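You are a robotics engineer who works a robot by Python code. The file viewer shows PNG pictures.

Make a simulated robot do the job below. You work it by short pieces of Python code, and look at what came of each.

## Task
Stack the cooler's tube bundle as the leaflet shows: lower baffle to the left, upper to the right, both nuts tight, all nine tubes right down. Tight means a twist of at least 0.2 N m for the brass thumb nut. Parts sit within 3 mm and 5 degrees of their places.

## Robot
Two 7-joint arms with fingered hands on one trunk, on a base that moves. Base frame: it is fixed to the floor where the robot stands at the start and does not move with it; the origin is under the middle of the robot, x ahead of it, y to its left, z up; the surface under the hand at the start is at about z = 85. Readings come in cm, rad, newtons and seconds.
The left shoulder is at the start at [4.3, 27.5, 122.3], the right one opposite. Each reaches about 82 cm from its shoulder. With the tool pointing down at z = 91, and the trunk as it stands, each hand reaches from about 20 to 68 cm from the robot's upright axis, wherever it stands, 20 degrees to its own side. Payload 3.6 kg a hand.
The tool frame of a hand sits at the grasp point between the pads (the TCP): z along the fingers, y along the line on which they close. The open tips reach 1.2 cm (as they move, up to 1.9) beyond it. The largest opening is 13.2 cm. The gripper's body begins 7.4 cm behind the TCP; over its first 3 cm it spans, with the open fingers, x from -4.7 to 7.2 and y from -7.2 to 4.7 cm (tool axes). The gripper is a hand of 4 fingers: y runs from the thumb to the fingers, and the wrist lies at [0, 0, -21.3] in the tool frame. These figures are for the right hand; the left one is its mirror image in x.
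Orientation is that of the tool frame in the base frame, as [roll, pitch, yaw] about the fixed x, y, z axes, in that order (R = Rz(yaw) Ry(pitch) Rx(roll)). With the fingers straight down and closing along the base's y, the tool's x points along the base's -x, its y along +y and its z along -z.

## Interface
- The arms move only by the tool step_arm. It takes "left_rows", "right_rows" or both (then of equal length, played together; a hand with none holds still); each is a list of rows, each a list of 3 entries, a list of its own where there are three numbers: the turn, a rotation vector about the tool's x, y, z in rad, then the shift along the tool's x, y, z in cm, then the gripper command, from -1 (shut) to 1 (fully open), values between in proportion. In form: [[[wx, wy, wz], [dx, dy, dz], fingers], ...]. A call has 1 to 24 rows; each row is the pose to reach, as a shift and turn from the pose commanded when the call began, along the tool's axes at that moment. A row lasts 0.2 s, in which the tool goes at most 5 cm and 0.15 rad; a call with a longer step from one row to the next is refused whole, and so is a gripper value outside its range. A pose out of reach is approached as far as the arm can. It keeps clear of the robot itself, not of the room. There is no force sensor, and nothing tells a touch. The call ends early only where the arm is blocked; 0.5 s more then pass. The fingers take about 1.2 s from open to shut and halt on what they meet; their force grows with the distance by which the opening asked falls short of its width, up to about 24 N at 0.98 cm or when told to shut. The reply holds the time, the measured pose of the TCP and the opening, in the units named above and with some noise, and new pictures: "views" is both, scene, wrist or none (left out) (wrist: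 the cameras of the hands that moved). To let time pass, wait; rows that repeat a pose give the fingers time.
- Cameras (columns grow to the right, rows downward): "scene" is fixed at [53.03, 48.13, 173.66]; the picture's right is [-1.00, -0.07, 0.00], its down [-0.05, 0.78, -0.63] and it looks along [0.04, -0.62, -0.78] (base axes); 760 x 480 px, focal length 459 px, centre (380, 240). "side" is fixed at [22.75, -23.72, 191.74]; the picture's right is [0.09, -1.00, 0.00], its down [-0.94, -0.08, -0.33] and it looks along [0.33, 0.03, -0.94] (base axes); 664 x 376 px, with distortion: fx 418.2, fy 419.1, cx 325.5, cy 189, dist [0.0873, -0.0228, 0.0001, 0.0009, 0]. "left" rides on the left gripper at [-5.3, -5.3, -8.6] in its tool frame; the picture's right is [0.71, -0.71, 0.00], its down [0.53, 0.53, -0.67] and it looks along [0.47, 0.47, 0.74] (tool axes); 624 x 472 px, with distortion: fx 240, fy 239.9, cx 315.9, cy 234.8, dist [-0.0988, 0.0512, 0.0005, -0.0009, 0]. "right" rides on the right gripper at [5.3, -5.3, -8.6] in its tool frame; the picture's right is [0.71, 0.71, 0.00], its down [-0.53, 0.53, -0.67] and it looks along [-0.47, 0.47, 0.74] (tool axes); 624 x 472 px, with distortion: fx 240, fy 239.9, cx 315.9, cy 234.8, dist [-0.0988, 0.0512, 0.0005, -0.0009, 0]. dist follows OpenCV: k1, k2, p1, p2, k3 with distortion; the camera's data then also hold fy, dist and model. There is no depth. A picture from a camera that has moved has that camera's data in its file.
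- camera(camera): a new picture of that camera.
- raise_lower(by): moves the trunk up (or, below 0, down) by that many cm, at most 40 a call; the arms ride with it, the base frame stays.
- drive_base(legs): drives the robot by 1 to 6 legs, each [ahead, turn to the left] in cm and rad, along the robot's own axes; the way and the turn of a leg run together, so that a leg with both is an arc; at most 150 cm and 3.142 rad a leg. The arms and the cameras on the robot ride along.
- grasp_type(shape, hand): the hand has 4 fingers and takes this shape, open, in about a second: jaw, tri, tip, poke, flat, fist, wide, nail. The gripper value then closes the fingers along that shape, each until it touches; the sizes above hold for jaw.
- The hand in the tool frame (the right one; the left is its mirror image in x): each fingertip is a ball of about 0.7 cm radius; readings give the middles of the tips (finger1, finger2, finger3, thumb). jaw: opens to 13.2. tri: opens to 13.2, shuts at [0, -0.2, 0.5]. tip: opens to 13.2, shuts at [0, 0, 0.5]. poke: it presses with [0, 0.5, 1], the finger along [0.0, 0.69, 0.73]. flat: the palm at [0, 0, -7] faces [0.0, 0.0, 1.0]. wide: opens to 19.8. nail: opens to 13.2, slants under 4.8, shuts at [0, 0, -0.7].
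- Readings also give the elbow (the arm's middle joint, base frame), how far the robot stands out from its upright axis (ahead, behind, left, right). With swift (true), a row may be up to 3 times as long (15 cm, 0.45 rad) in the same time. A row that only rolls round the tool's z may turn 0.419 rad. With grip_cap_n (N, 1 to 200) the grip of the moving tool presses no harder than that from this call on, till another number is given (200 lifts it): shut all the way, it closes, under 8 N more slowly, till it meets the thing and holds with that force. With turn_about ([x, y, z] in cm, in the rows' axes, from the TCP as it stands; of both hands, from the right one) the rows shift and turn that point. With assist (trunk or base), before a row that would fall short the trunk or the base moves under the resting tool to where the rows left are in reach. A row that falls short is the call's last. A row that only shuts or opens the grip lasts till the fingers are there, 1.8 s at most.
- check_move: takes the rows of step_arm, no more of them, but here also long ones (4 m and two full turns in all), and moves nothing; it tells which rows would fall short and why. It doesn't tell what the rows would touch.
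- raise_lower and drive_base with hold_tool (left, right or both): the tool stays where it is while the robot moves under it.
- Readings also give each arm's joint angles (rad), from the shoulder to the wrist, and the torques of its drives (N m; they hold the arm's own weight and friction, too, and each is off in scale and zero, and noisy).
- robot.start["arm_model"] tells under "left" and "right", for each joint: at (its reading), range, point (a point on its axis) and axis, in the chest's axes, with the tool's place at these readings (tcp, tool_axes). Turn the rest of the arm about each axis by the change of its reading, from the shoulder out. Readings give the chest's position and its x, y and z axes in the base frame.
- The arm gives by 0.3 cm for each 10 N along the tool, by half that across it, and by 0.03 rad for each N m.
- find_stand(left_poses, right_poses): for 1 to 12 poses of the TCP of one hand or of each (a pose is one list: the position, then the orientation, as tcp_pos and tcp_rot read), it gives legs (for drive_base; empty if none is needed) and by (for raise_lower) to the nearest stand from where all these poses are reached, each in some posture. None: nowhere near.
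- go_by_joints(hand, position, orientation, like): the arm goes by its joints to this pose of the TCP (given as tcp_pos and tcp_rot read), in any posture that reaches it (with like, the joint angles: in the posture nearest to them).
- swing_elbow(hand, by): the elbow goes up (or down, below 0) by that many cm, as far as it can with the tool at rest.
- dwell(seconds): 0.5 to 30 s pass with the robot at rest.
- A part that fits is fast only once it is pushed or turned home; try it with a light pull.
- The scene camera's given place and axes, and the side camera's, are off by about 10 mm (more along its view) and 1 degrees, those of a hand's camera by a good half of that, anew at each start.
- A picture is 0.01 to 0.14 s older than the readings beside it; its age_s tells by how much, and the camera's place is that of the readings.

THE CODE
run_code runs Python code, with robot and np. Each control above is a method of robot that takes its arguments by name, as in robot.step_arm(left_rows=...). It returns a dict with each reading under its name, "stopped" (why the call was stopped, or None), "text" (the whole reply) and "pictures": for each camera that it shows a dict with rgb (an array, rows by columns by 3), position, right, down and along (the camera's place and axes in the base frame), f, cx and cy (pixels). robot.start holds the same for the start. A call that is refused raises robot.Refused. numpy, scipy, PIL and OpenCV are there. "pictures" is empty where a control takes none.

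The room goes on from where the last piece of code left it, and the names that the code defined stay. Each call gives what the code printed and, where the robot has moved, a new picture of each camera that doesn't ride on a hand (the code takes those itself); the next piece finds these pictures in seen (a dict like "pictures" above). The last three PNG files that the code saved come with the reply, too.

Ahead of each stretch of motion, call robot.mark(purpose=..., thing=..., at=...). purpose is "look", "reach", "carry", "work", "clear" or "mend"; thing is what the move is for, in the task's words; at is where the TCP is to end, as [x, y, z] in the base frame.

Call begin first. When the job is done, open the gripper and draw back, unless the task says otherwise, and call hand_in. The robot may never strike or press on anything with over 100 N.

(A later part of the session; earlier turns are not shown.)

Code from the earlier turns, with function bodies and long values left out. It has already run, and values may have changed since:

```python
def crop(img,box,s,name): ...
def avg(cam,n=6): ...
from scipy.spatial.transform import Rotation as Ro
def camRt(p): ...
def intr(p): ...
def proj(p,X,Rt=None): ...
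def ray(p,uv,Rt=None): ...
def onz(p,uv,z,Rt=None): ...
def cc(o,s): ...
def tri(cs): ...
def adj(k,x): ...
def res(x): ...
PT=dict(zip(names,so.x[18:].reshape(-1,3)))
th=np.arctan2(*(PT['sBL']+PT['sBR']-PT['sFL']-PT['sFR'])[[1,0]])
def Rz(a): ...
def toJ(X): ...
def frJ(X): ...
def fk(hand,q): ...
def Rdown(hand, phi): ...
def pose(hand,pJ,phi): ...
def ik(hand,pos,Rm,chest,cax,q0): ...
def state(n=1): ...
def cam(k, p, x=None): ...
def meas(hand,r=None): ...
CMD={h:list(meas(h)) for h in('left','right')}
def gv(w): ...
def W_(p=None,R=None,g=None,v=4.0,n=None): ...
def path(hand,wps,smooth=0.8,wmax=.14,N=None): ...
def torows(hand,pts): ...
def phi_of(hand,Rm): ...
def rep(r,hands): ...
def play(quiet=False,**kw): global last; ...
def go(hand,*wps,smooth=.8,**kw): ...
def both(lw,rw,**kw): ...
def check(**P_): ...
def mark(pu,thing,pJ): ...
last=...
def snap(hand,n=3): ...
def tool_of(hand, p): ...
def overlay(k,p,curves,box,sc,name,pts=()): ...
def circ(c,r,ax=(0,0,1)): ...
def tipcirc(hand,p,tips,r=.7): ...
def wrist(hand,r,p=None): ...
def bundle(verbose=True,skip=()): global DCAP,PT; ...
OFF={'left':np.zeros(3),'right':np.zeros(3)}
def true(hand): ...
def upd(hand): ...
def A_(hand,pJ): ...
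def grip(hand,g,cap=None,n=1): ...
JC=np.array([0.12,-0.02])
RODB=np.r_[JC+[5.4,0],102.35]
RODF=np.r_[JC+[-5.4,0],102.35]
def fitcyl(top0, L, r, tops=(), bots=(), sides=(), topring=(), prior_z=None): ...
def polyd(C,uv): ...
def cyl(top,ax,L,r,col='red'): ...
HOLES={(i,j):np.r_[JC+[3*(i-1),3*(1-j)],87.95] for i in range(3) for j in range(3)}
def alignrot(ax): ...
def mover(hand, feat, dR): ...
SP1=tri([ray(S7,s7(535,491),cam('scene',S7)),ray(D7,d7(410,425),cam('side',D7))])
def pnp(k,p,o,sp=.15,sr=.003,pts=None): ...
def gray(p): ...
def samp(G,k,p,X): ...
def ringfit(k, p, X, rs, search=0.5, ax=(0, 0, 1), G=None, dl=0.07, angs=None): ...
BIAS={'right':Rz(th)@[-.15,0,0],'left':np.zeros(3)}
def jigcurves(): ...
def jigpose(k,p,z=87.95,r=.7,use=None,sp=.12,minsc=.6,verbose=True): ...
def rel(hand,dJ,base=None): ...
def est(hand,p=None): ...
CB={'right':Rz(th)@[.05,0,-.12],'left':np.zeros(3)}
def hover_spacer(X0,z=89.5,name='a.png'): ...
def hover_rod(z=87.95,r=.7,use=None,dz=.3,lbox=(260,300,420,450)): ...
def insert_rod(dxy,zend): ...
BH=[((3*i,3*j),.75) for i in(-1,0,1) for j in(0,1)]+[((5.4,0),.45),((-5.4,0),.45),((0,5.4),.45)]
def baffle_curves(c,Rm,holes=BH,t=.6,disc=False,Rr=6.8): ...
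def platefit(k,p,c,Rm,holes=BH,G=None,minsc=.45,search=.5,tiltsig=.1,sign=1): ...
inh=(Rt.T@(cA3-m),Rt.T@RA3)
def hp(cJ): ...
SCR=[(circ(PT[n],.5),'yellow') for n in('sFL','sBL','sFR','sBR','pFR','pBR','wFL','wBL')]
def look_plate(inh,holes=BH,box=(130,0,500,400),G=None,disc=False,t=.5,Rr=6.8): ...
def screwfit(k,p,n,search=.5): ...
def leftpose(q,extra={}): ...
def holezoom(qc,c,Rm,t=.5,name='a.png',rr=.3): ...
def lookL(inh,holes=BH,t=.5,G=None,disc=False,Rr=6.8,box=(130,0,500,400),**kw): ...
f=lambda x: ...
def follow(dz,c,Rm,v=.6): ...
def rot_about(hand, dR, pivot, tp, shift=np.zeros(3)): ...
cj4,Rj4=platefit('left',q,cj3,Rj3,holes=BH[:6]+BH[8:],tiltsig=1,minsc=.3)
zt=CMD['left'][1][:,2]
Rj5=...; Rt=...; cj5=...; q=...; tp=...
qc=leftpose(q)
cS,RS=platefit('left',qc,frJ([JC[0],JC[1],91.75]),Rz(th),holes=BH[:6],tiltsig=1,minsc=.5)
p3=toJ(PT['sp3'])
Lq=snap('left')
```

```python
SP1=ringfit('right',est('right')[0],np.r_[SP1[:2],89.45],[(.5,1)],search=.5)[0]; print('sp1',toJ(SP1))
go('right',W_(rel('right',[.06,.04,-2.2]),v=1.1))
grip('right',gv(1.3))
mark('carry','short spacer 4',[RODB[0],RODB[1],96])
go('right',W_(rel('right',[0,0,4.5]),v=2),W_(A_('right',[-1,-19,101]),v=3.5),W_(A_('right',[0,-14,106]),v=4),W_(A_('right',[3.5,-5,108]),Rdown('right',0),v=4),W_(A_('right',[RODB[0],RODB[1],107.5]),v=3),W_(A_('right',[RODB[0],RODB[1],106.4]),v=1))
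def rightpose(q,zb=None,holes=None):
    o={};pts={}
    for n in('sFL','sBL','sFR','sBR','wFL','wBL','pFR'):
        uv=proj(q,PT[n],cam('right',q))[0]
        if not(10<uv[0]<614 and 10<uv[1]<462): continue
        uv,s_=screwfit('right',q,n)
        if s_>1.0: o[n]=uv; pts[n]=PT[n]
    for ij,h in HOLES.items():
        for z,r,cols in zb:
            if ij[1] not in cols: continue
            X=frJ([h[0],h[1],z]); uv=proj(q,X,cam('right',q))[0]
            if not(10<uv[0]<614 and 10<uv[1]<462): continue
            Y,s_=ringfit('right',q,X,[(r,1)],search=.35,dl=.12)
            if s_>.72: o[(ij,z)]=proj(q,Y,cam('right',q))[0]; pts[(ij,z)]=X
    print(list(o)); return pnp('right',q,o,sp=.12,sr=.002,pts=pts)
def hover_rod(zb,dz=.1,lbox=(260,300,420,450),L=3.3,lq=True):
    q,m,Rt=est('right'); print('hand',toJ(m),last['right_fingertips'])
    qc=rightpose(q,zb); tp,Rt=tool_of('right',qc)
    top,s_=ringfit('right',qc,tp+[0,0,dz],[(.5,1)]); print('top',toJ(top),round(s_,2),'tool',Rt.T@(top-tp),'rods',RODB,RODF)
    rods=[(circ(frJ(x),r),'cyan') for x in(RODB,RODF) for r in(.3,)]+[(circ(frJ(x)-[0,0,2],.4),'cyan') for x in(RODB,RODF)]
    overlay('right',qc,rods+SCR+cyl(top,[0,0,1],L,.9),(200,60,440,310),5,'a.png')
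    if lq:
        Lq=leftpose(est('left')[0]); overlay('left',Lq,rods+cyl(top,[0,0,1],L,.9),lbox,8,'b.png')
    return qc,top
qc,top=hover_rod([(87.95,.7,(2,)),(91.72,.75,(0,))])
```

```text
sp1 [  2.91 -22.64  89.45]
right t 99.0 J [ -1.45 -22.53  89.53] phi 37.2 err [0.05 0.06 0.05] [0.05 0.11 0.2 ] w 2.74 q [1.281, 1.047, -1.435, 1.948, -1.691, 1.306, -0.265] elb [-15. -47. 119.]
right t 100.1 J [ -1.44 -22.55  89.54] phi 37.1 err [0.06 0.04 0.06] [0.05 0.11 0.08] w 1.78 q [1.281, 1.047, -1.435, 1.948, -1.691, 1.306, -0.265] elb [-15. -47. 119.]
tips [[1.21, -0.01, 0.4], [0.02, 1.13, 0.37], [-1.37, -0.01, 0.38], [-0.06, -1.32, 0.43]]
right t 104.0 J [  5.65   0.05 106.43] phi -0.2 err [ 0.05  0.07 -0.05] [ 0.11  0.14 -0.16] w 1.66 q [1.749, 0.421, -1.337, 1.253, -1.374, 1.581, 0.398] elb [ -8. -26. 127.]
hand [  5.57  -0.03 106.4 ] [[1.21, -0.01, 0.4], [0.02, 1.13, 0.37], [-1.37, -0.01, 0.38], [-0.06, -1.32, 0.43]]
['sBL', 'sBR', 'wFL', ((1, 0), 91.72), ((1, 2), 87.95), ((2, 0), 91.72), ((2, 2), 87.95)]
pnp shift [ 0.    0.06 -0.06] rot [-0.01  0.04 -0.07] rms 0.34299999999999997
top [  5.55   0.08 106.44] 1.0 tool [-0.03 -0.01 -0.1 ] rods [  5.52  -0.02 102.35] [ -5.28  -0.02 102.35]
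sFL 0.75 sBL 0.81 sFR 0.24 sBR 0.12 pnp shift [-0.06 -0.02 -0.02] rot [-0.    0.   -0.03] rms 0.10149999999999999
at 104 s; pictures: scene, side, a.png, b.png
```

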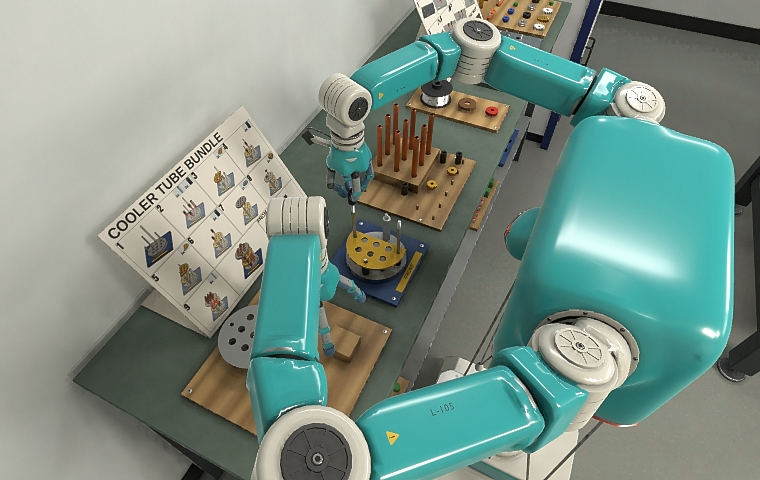

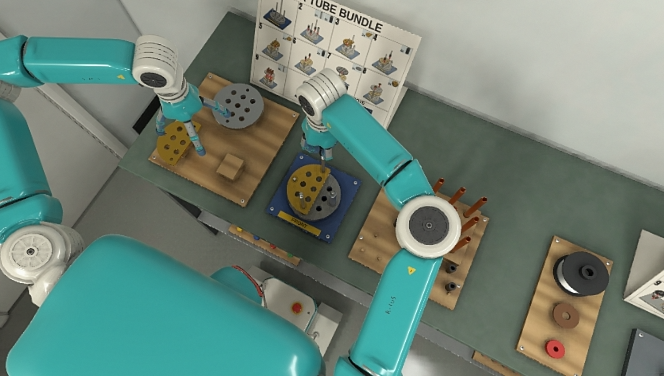

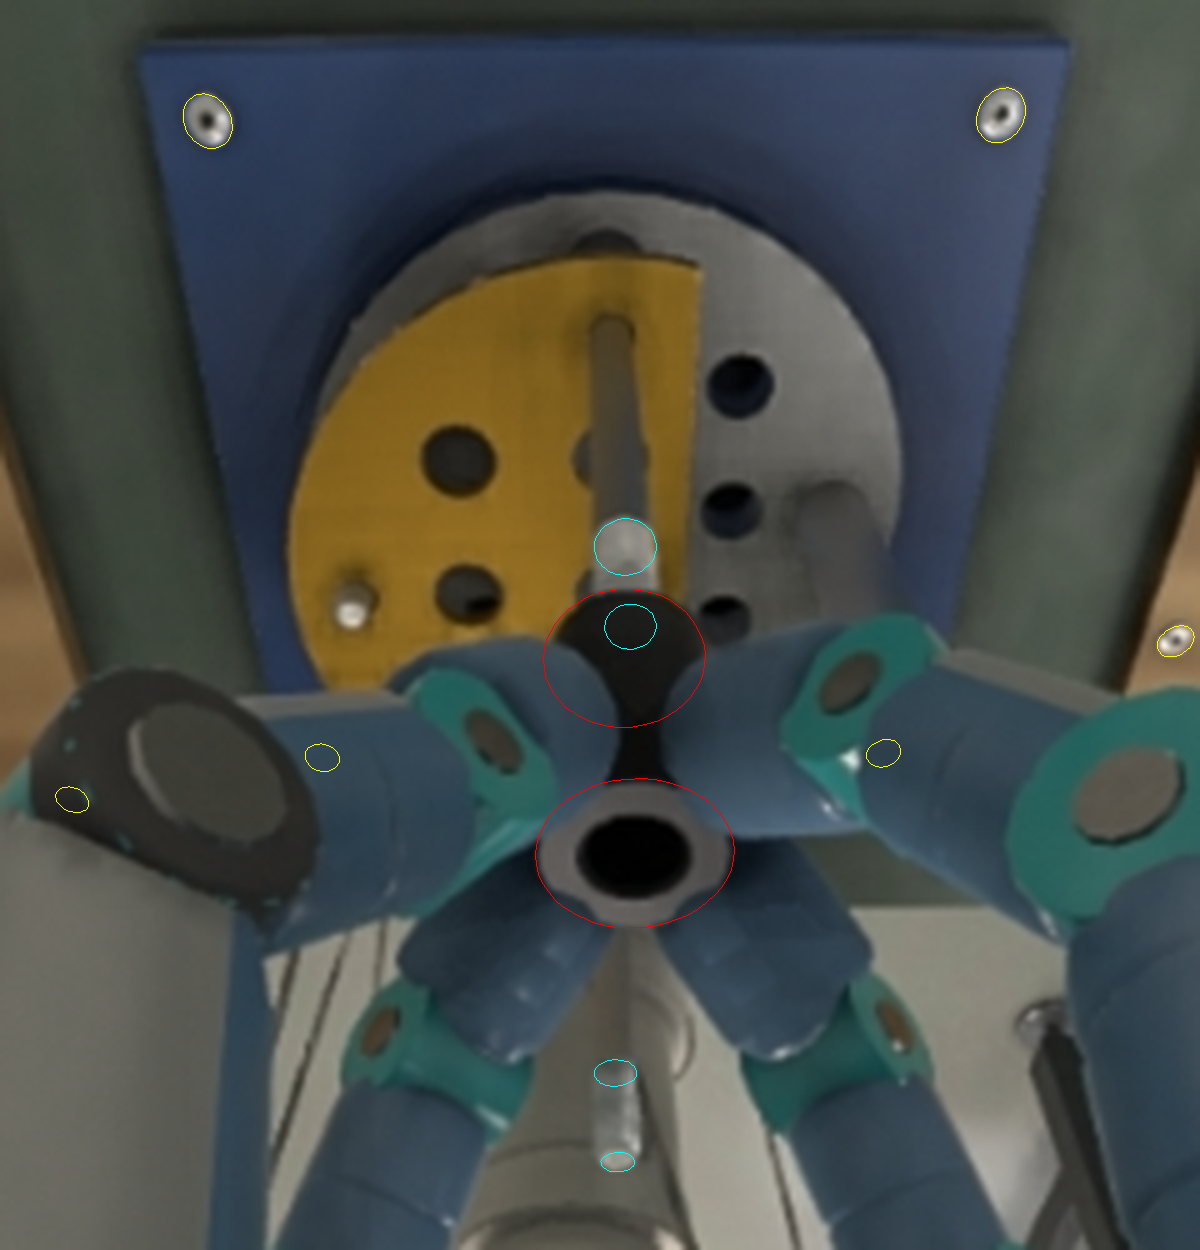

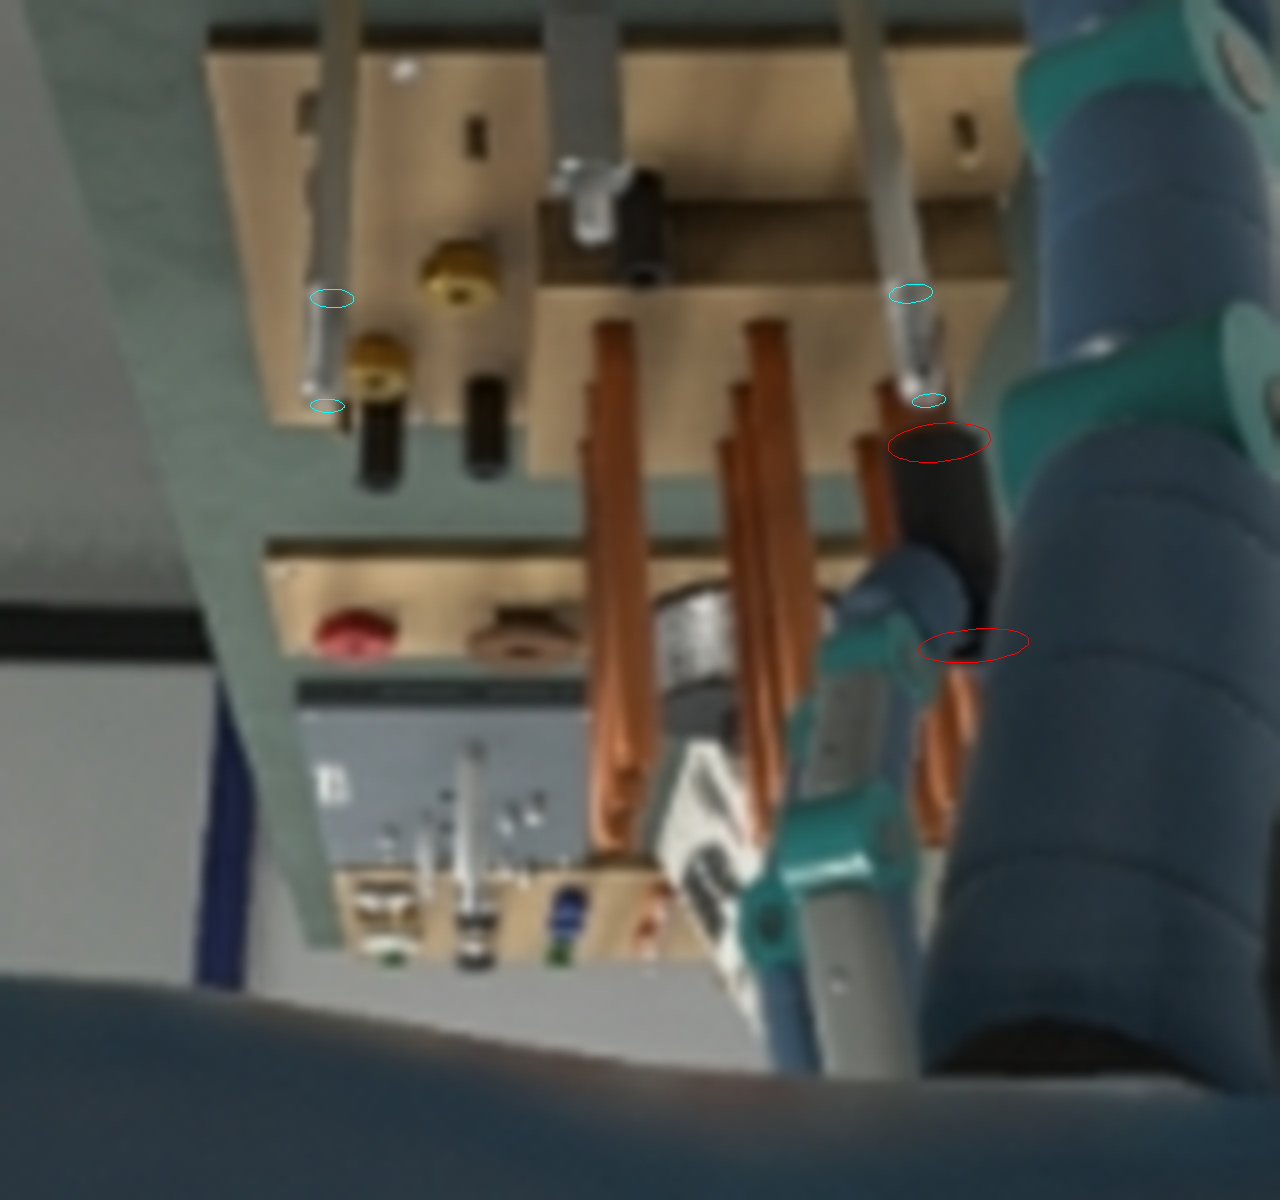

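```python
def topring_px(q):
    tp,Rt=tool_of('right',q); X,s_=ringfit('right',q,tp+[0,0,.1],[(.9,-1)],search=.01); return s_
def insert_rod(dxy,zend,zbot):
    dx,dy=dxy; q0=snap('right',1)['rgb'].astype(float)
    d1=99.85-zbot
    go('right',W_(rel('right',[dx,dy,-.25]),n=1.5),W_(rel('right',[dx,dy,d1]),v=.7))
    ez=(meas('right')[0]-CMD['right'][0])[2]; q=snap('right',1)
    crop(q['rgb'],(240,140,420,330),4,'b.png')
    if ez>.4: print('BLOCKED',ez); return False
    z0=toJ(CMD['right'][0]+OFF['right'])[2]
    go('right',W_(rel('right',[0,0,zend-z0+.7]),v=2),W_(rel('right',[0,0,zend-z0]),v=.9))
    ez=(meas('right')[0]-CMD['right'][0])[2]; q=snap('right',1); crop(q['rgb'],(200,100,440,450),3,'c.png')
    return ez<.4
ok=insert_rod([-.06,-.09],95.9,toJ(top)[2]-3.3); print(ok)
```

```text
right t 105.9 J [  5.62  -0.05 103.22] phi -0.2 err [0.08 0.06 0.03] [ 0.19 -0.02 -0.22] w 1.7 q [1.7, 0.417, -1.365, 1.285, -1.412, 1.529, 0.414] elb [ -8. -26. 125.]
right t 107.6 J [ 5.6   0.02 96.02] phi -0.2 err [0.06 0.13 0.04] [ 0.11  0.06 -0.22] w 1.7 q [1.593, 0.374, -1.433, 1.278, -1.496, 1.422, 0.419] elb [ -7. -26. 121.]
True
at 108 s; pictures: scene, side, b.png, c.png
```

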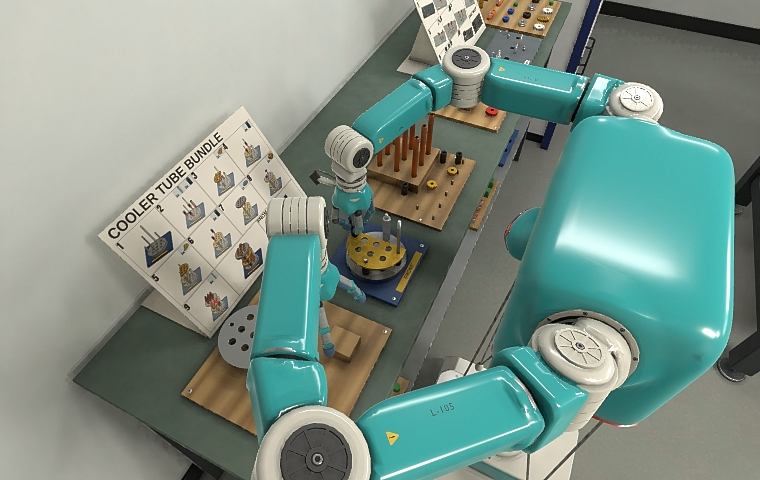

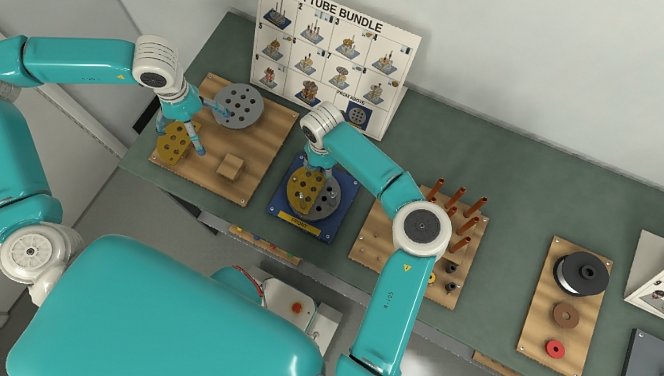

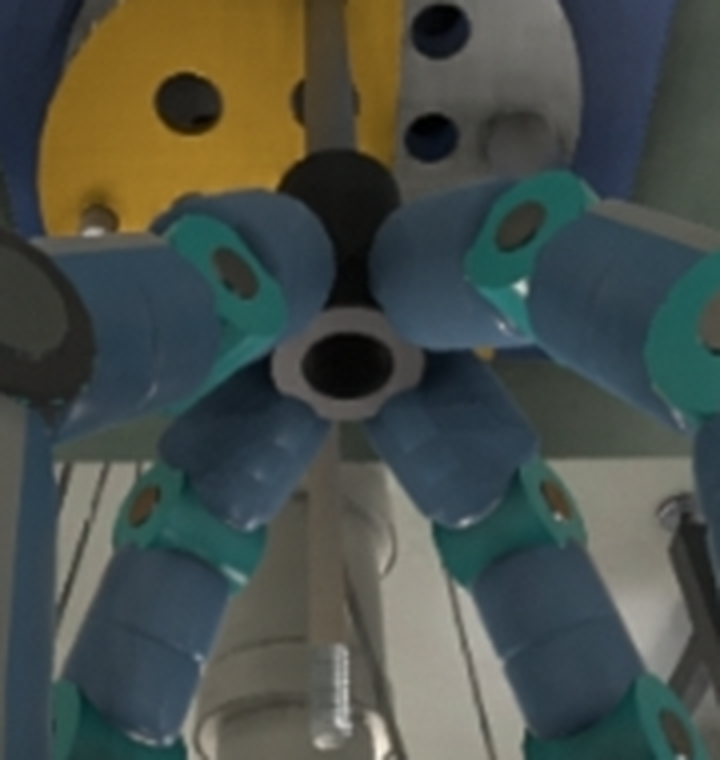

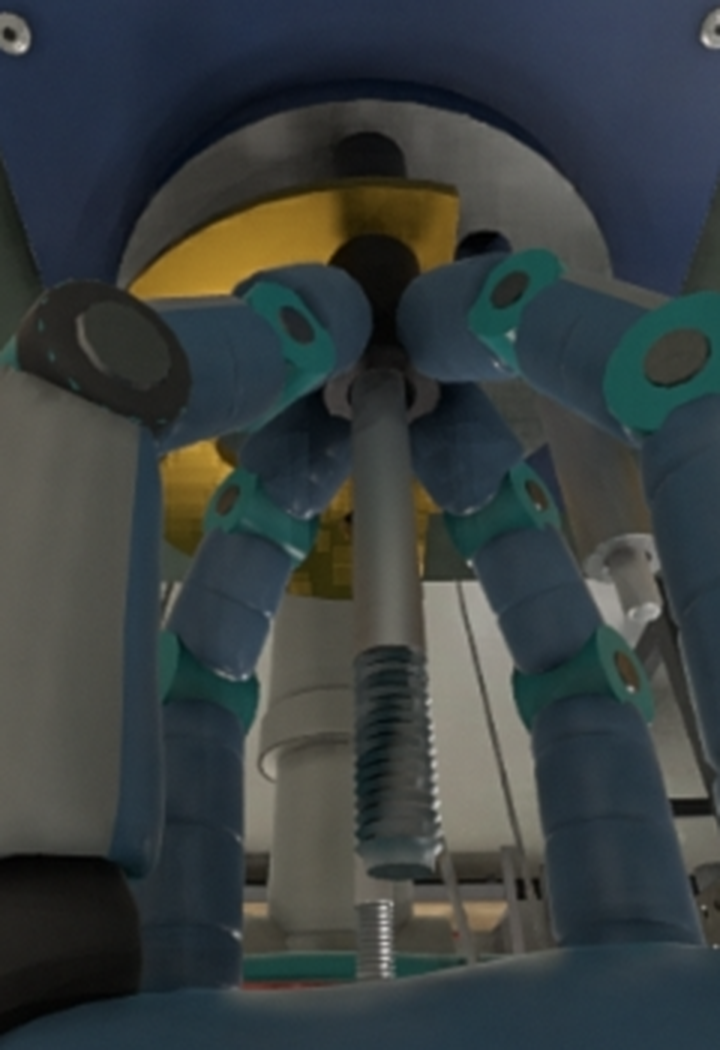

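```python
mark('clear','short spacer 4',[RODB[0],RODB[1],105])
grip('right',gv(3.1))
p7=toJ(PT['sp7'])
mark('reach','short spacer 5',[p7[0],p7[1],89.2])
go('right',W_(rel('right',[0,0,10]),v=3),W_(A_('right',[0,-12,106.5]),Rdown('right',-25),v=4.3),W_(A_('right',[-5.5,-30,105]),Rdown('right',-60),v=4.3),W_(A_('right',[p7[0],p7[1],98]),Rdown('right',-70),v=4),W_(A_('right',[p7[0],p7[1],91.5]),v=2))
X,m,s_=hover_spacer(PT['sp7'],z=89.45)
```

```text
right t 108.8 J [ 5.58 -0.09 96.03] phi -0.2 err [0.04 0.02 0.05] [ 0.19 -0.02 -0.22] w 3.13 q [1.593, 0.374, -1.433, 1.279, -1.496, 1.422, 0.419] elb [ -7. -26. 121.]
tips [[2.13, -0.02, 0.53], [0.01, 2.06, 0.52], [-2.12, -0.02, 0.49], [-0.07, -2.22, 0.48]]
right t 113.1 J [ -5.79 -40.06  91.6 ] phi -69.9 err [-0.04  0.09  0.02] [0.14 0.16 0.11] w 3.01 q [1.26, 1.56, -1.562, 2.037, -1.569, 1.138, 1.161] elb [-27. -55. 125.]
spacer [ -5.81 -40.13  89.45] 0.85 hand [ -5.86 -40.1   91.52]
at 113 s; pictures: scene, side, a.png
```

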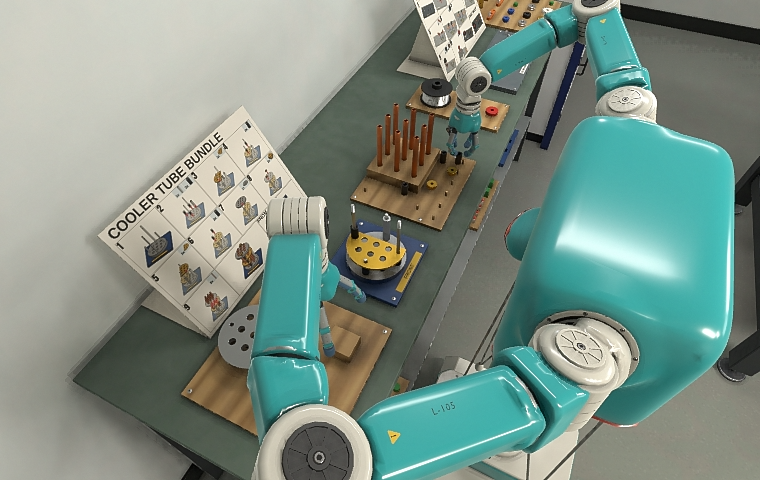

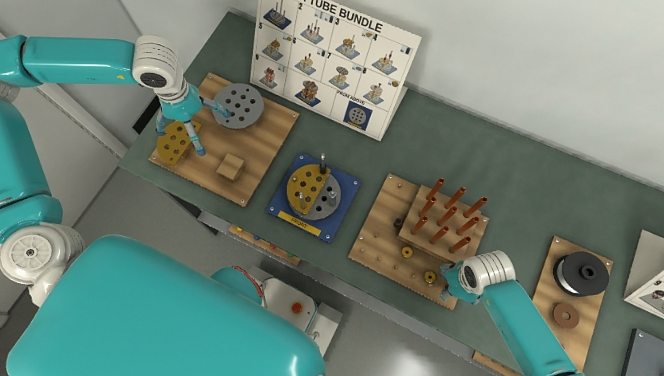

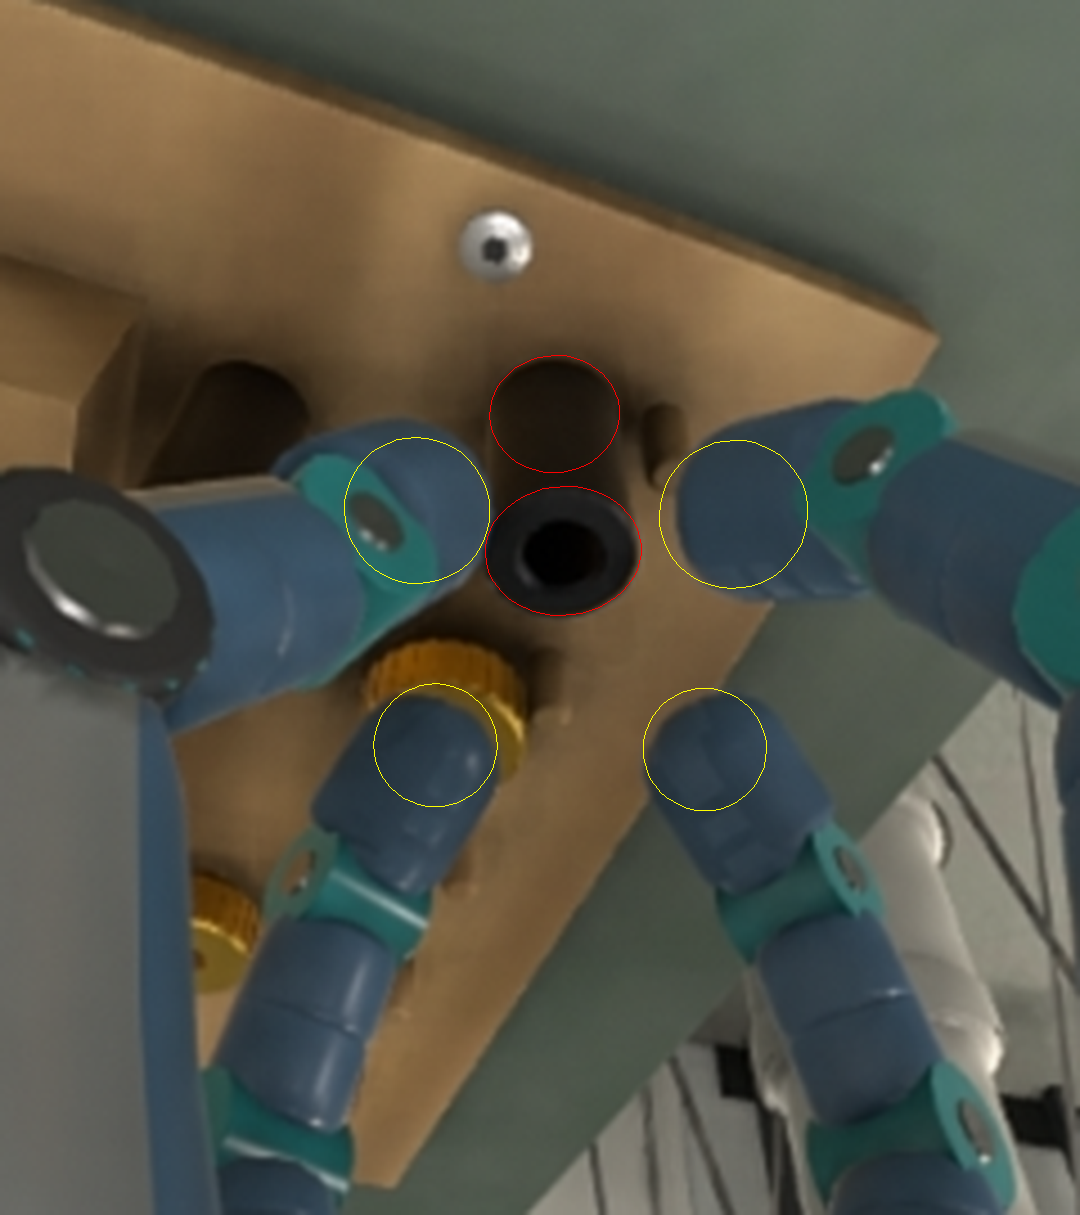

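```python
Qsp7=est('right')[0]
go('right',W_(rel('right',[.05,-.03,-2.3]),v=1.2))
grip('right',gv(1.3))
mark('carry','short spacer 5',[RODF[0],RODF[1],96])
go('right',W_(rel('right',[0,0,4.5]),v=2),W_(A_('right',[-6.3,-36,102]),v=4),W_(A_('right',[-6,-22,107]),Rdown('right',-45),v=4.3),W_(A_('right',[-5.5,-6,108]),Rdown('right',-10),v=4.3),W_(A_('right',[RODF[0]+.08,RODF[1],107.5]),v=3),W_(A_('right',[RODF[0]+.08,RODF[1],106.2]),v=1))
qc,top=hover_rod([(87.95,.7,(2,)),(91.72,.75,(0,1))],dz=.3)
```

```text
right t 114.2 J [ -5.75 -40.14  89.26] phi -69.9 err [-0.05  0.04 -0.02] [0.14 0.16 0.11] w 3.01 q [1.215, 1.529, -1.576, 2.011, -1.609, 1.093, 1.168] elb [-26. -55. 124.]
right t 115.5 J [ -5.8  -40.11  89.29] phi -69.9 err [-0.1   0.07  0.01] [0.14 0.16 0.11] w 1.59 q [1.215, 1.531, -1.576, 2.014, -1.611, 1.093, 1.171] elb [-27. -55. 124.]
tips [[1.24, 0.03, 0.47], [-0.06, 1.19, 0.38], [-1.47, -0.03, 0.38], [0.03, -1.25, 0.49]]
right t 119.5 J [ -5.19  -0.   106.29] phi -10.4 err [-0.07  0.02  0.01] [-0.07  0.2  -0.36] w 1.61 q [1.798, 0.541, -1.351, 1.74, -1.312, 1.497, 0.946] elb [ -9. -29. 129.]
hand [ -5.25  -0.04 106.19] [[1.24, 0.03, 0.47], [-0.06, 1.19, 0.38], [-1.32, -0.05, 0.4], [0.03, -1.2, 0.41]]
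['sFL', 'sFR', 'wFL', 'pFR', ((0, 0), 91.72), ((0, 1), 91.72), ((0, 2), 87.95), ((1, 0), 91.72), ((1, 1), 91.72), ((1, 2), 87.95), ((2, 0), 91.72)]
pnp shift [0.1  0.1  0.03] rot [ 0.04  0.25 -0.1 ] rms 0.4795
top [ -5.4    0.09 106.56] 0.99 tool [-0.14  0.17 -0.3 ] rods [  5.52  -0.02 102.35] [ -5.28  -0.02 102.35]
sFL 0.81 sBL 0.8 sFR 0.22 sBR 0.12 pnp shift [-0.06 -0.02 -0.01] rot [-0.    0.   -0.03] rms 0.098
at 119 s; pictures: scene, side, a.png, b.png
```

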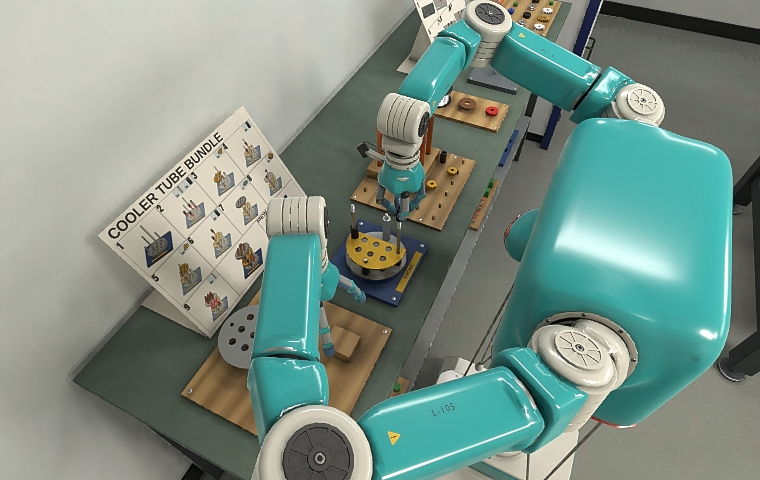

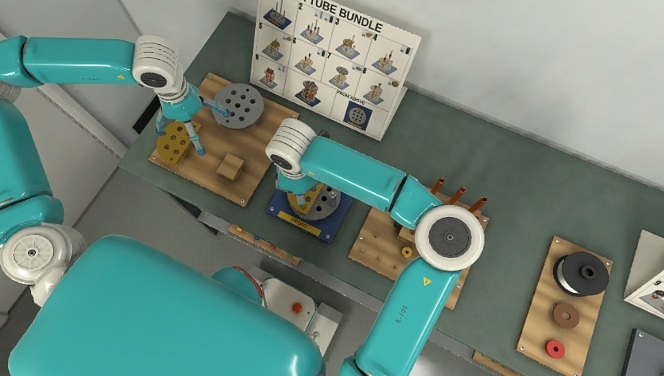

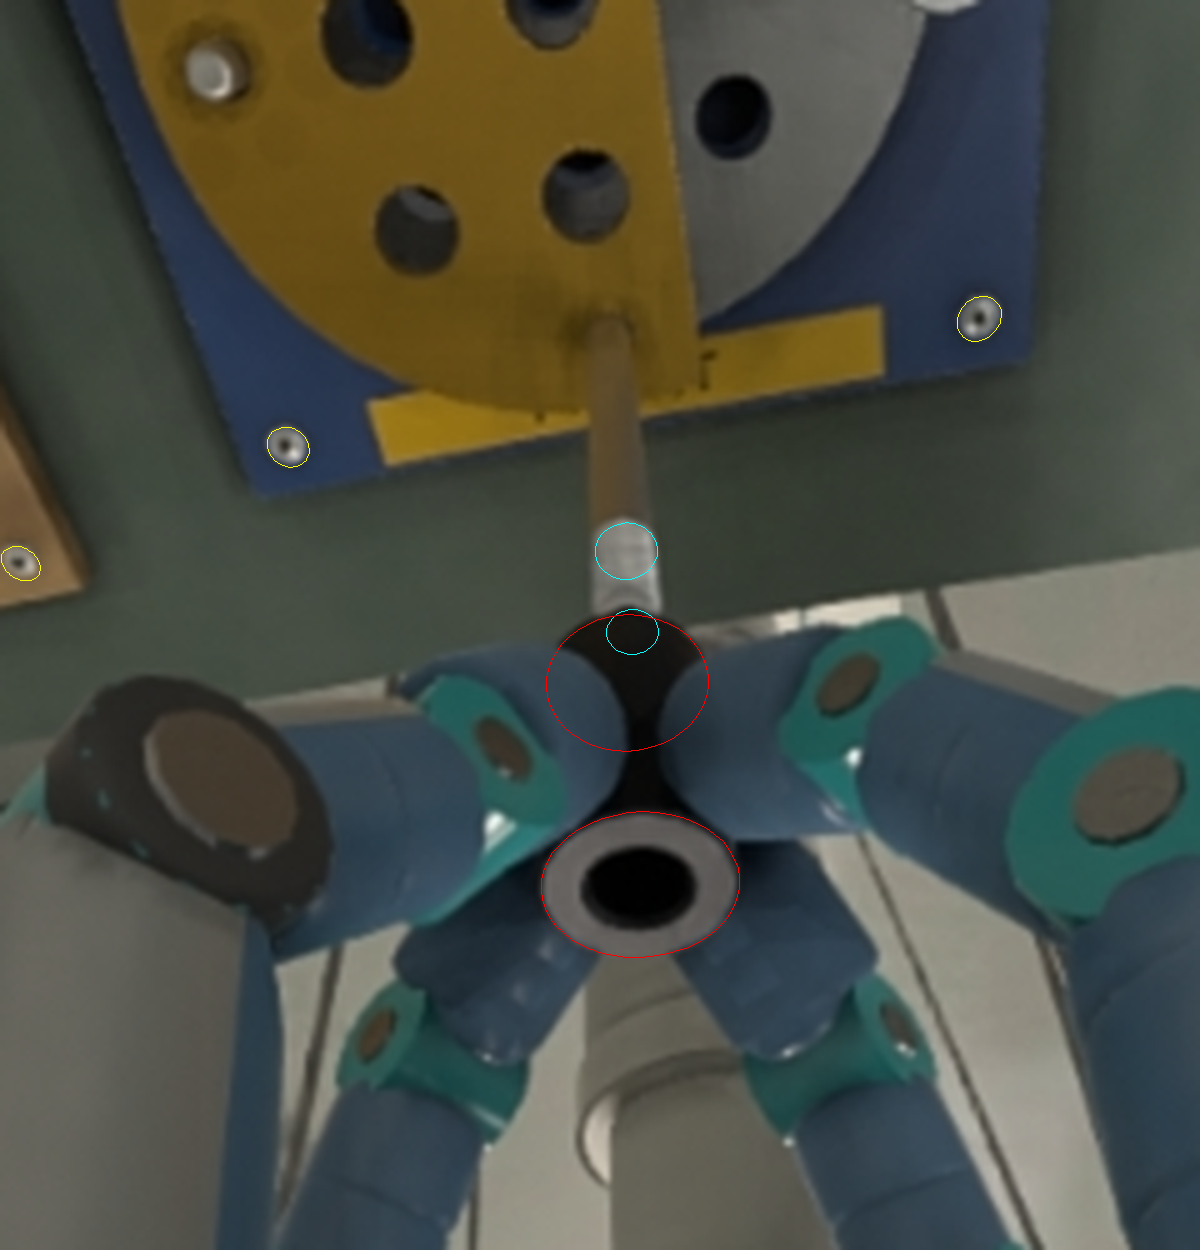

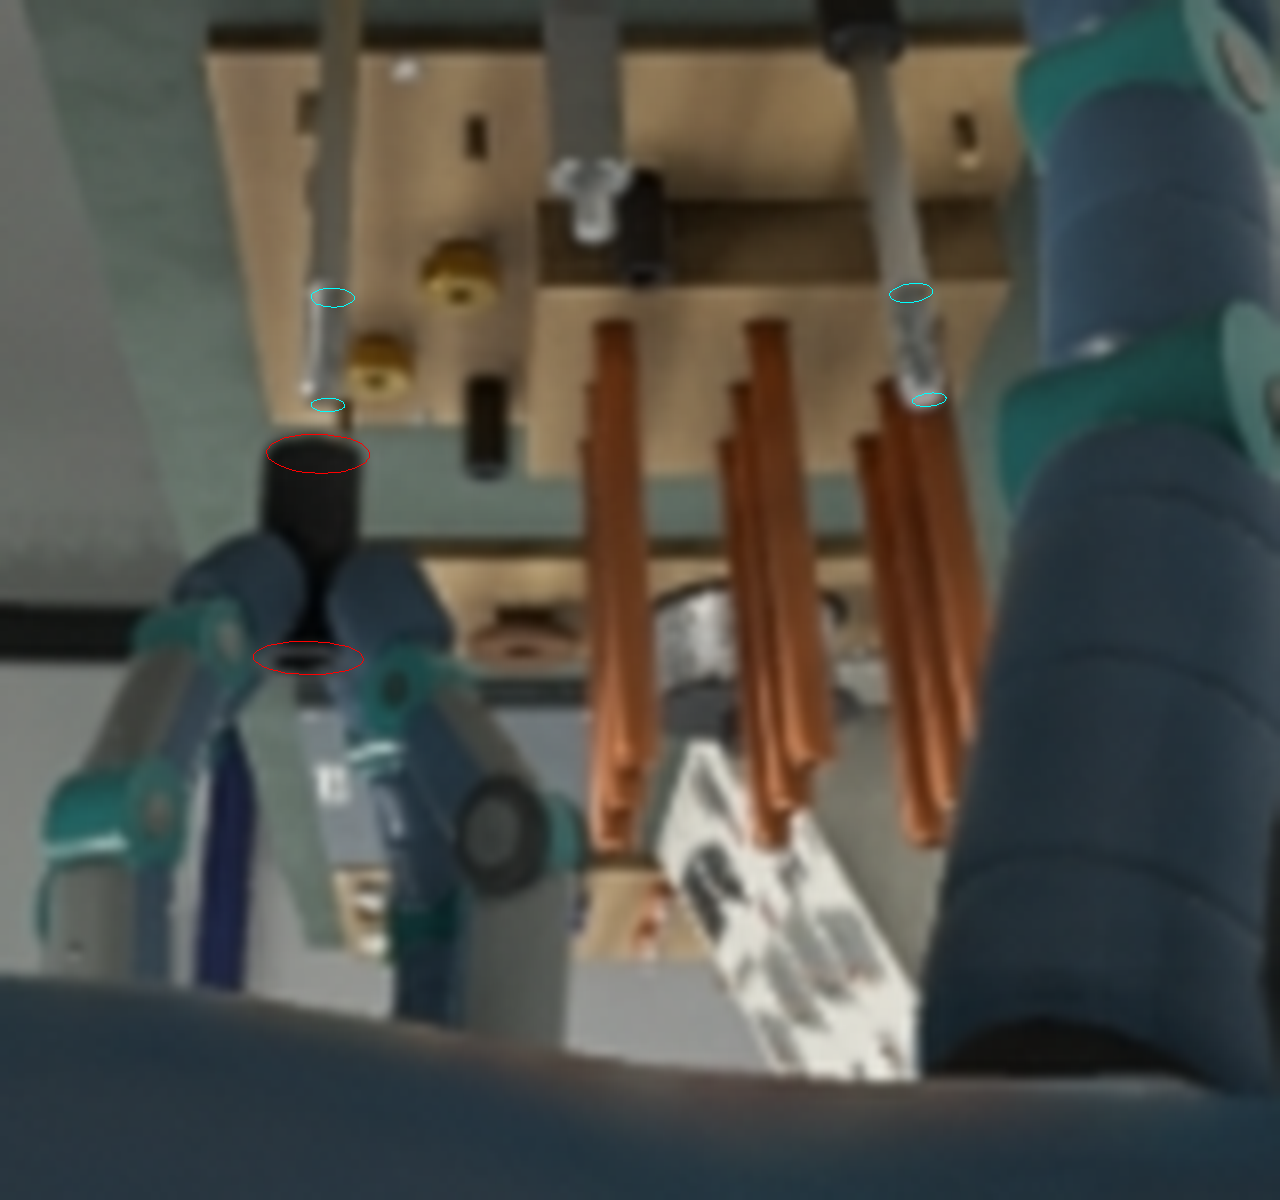

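```python
ok=insert_rod([.09,-.09],95.9,toJ(top)[2]-3.3); print(ok)
```

```text
right t 121.5 J [ -5.02  -0.01 102.81] phi -10.4 err [ 0.01  0.1  -0.06] [-0.07  0.2  -0.36] w 1.61 q [1.747, 0.524, -1.393, 1.754, -1.374, 1.45, 0.956] elb [ -8. -29. 127.]
right t 123.0 J [-5.01 -0.12 95.89] phi -9.8 err [ 0.02 -0.01 -0.09] [-0.18  0.26  0.21] w 1.61 q [1.642, 0.473, -1.484, 1.752, -1.503, 1.358, 0.97] elb [ -8. -28. 123.]
True
at 123 s; pictures: scene, side, b.png, c.png
```

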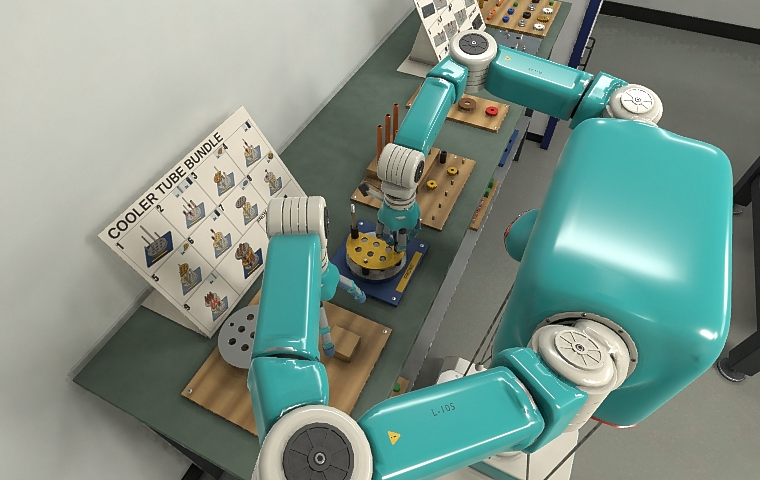

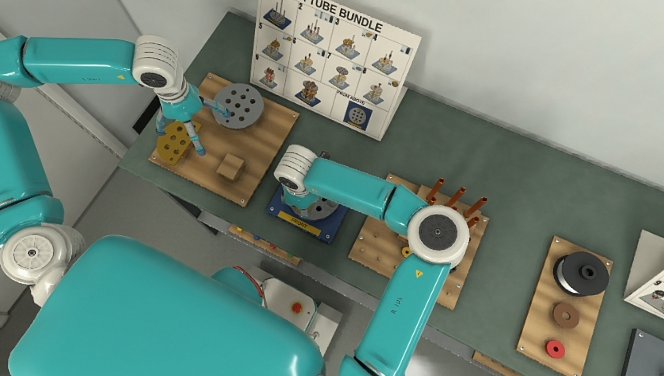

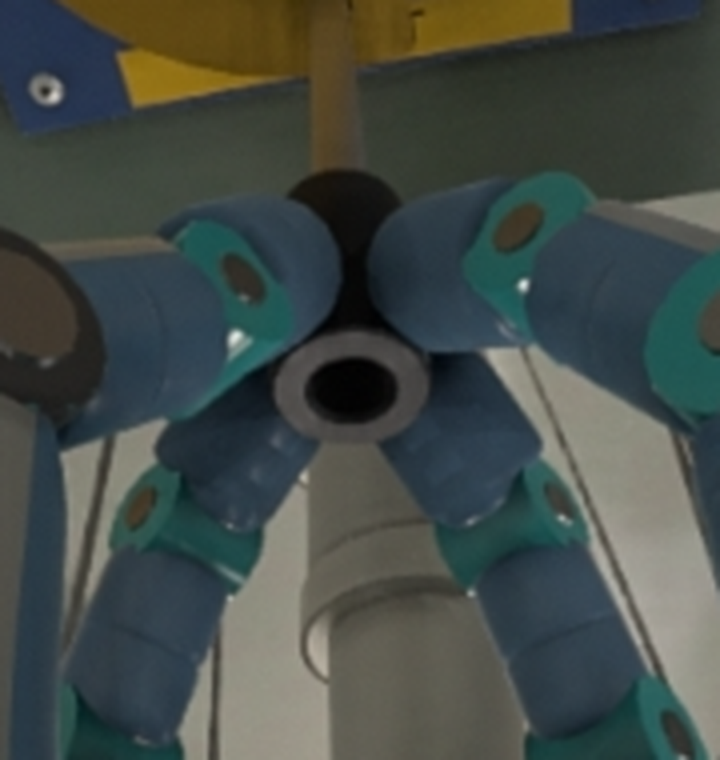

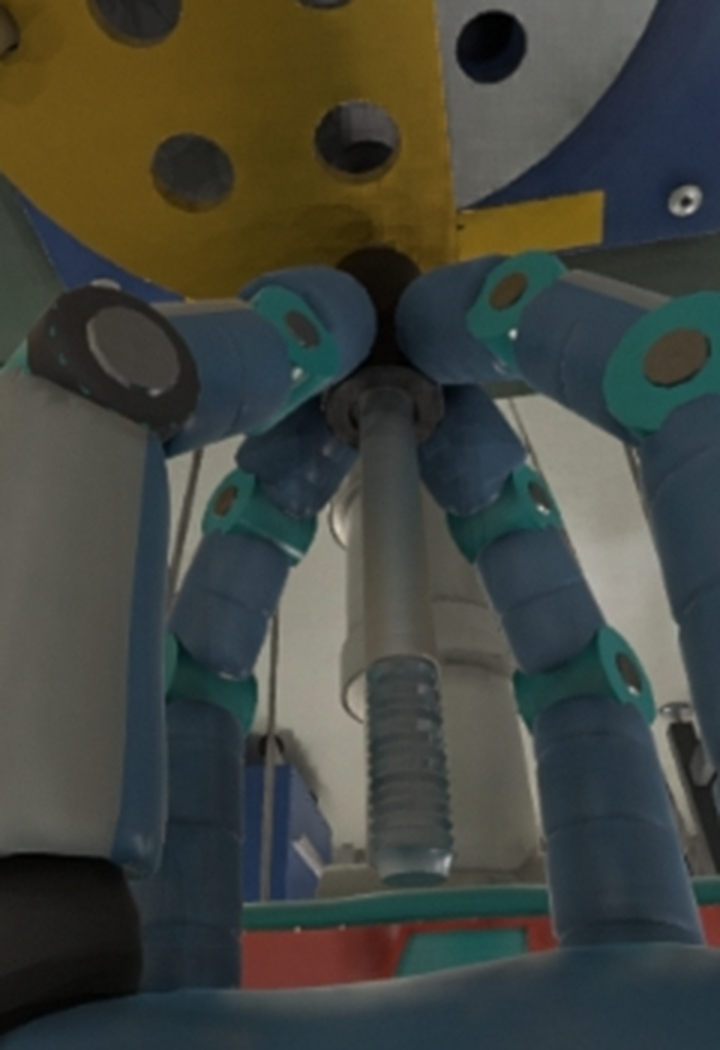

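```python
mark('clear','short spacer 5',[RODF[0],RODF[1],105])
grip('right',gv(3.1))
pB=toJ(PT['B11'])
mark('reach','upper baffle',[pB[0],pB[1]+1.94,89.7])
play(**both([W_(A_('left',[pB[0],pB[1]+1.94,100]),v=2),W_(A_('left',[pB[0],pB[1]+1.94,93]),v=1.5)],
  [W_(rel('right',[0,0,10]),v=3),W_(A_('right',[-5.5,-12,107]),Rdown('right',-40),v=4),W_(A_('right',[-5,-38.2,108]),Rdown('right',-110),v=4)]))
LB,m,Rt=est('left'); print(toJ(m))
cB,RB=platefit('left',LB,PT['B11'],Rz(th))
overlay('left',LB,baffle_curves(cB,RB,t=.5)+tipcirc('left',LB,last['left_fingertips']),(90,0,540,380),3.0,'a.png')
```

```text
right t 124.3 J [-5.   -0.15 95.92] phi -9.8 err [ 0.03 -0.04 -0.06] [-0.12  0.17  0.21] w 3.13 q [1.642, 0.475, -1.482, 1.754, -1.503, 1.356, 0.97] elb [ -8. -28. 123.]
tips [[2.15, -0.11, 0.54], [0.05, 2.22, 0.49], [-2.24, -0.01, 0.53], [0.04, -2.19, 0.54]]
left t 128.4 J [-3.34 39.3  93.24] phi 90.0 err [-0.13  0.03  0.24] [-0.11  0.02 -0.05] w 13.12 q [1.257, 1.48, -1.456, 2.014, -1.557, 1.232, 1.585] elb [-25.  57. 124.]
right t 128.4 J [ -5.08 -38.19 108.12] phi -110.1 err [-0.16  0.01  0.04] [ 0.03  0.14 -0.05] w 3.07 q [1.599, 1.641, -1.419, 2.025, -1.265, 1.522, 1.836] elb [-29. -55. 130.]
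[-3.49 39.38 93.14]
plate [-3.46 37.39 89.67] rot [-0.23 -0.05  0.14] rms 0.18 [np.float64(0.85), np.float64(0.87), np.float64(0.97), np.float64(0.96), np.float64(0.92), np.float64(0.9), np.float64(0.76), np.float64(0.88), np.float64(0.94)]
at 128 s; pictures: scene, side, a.png
```

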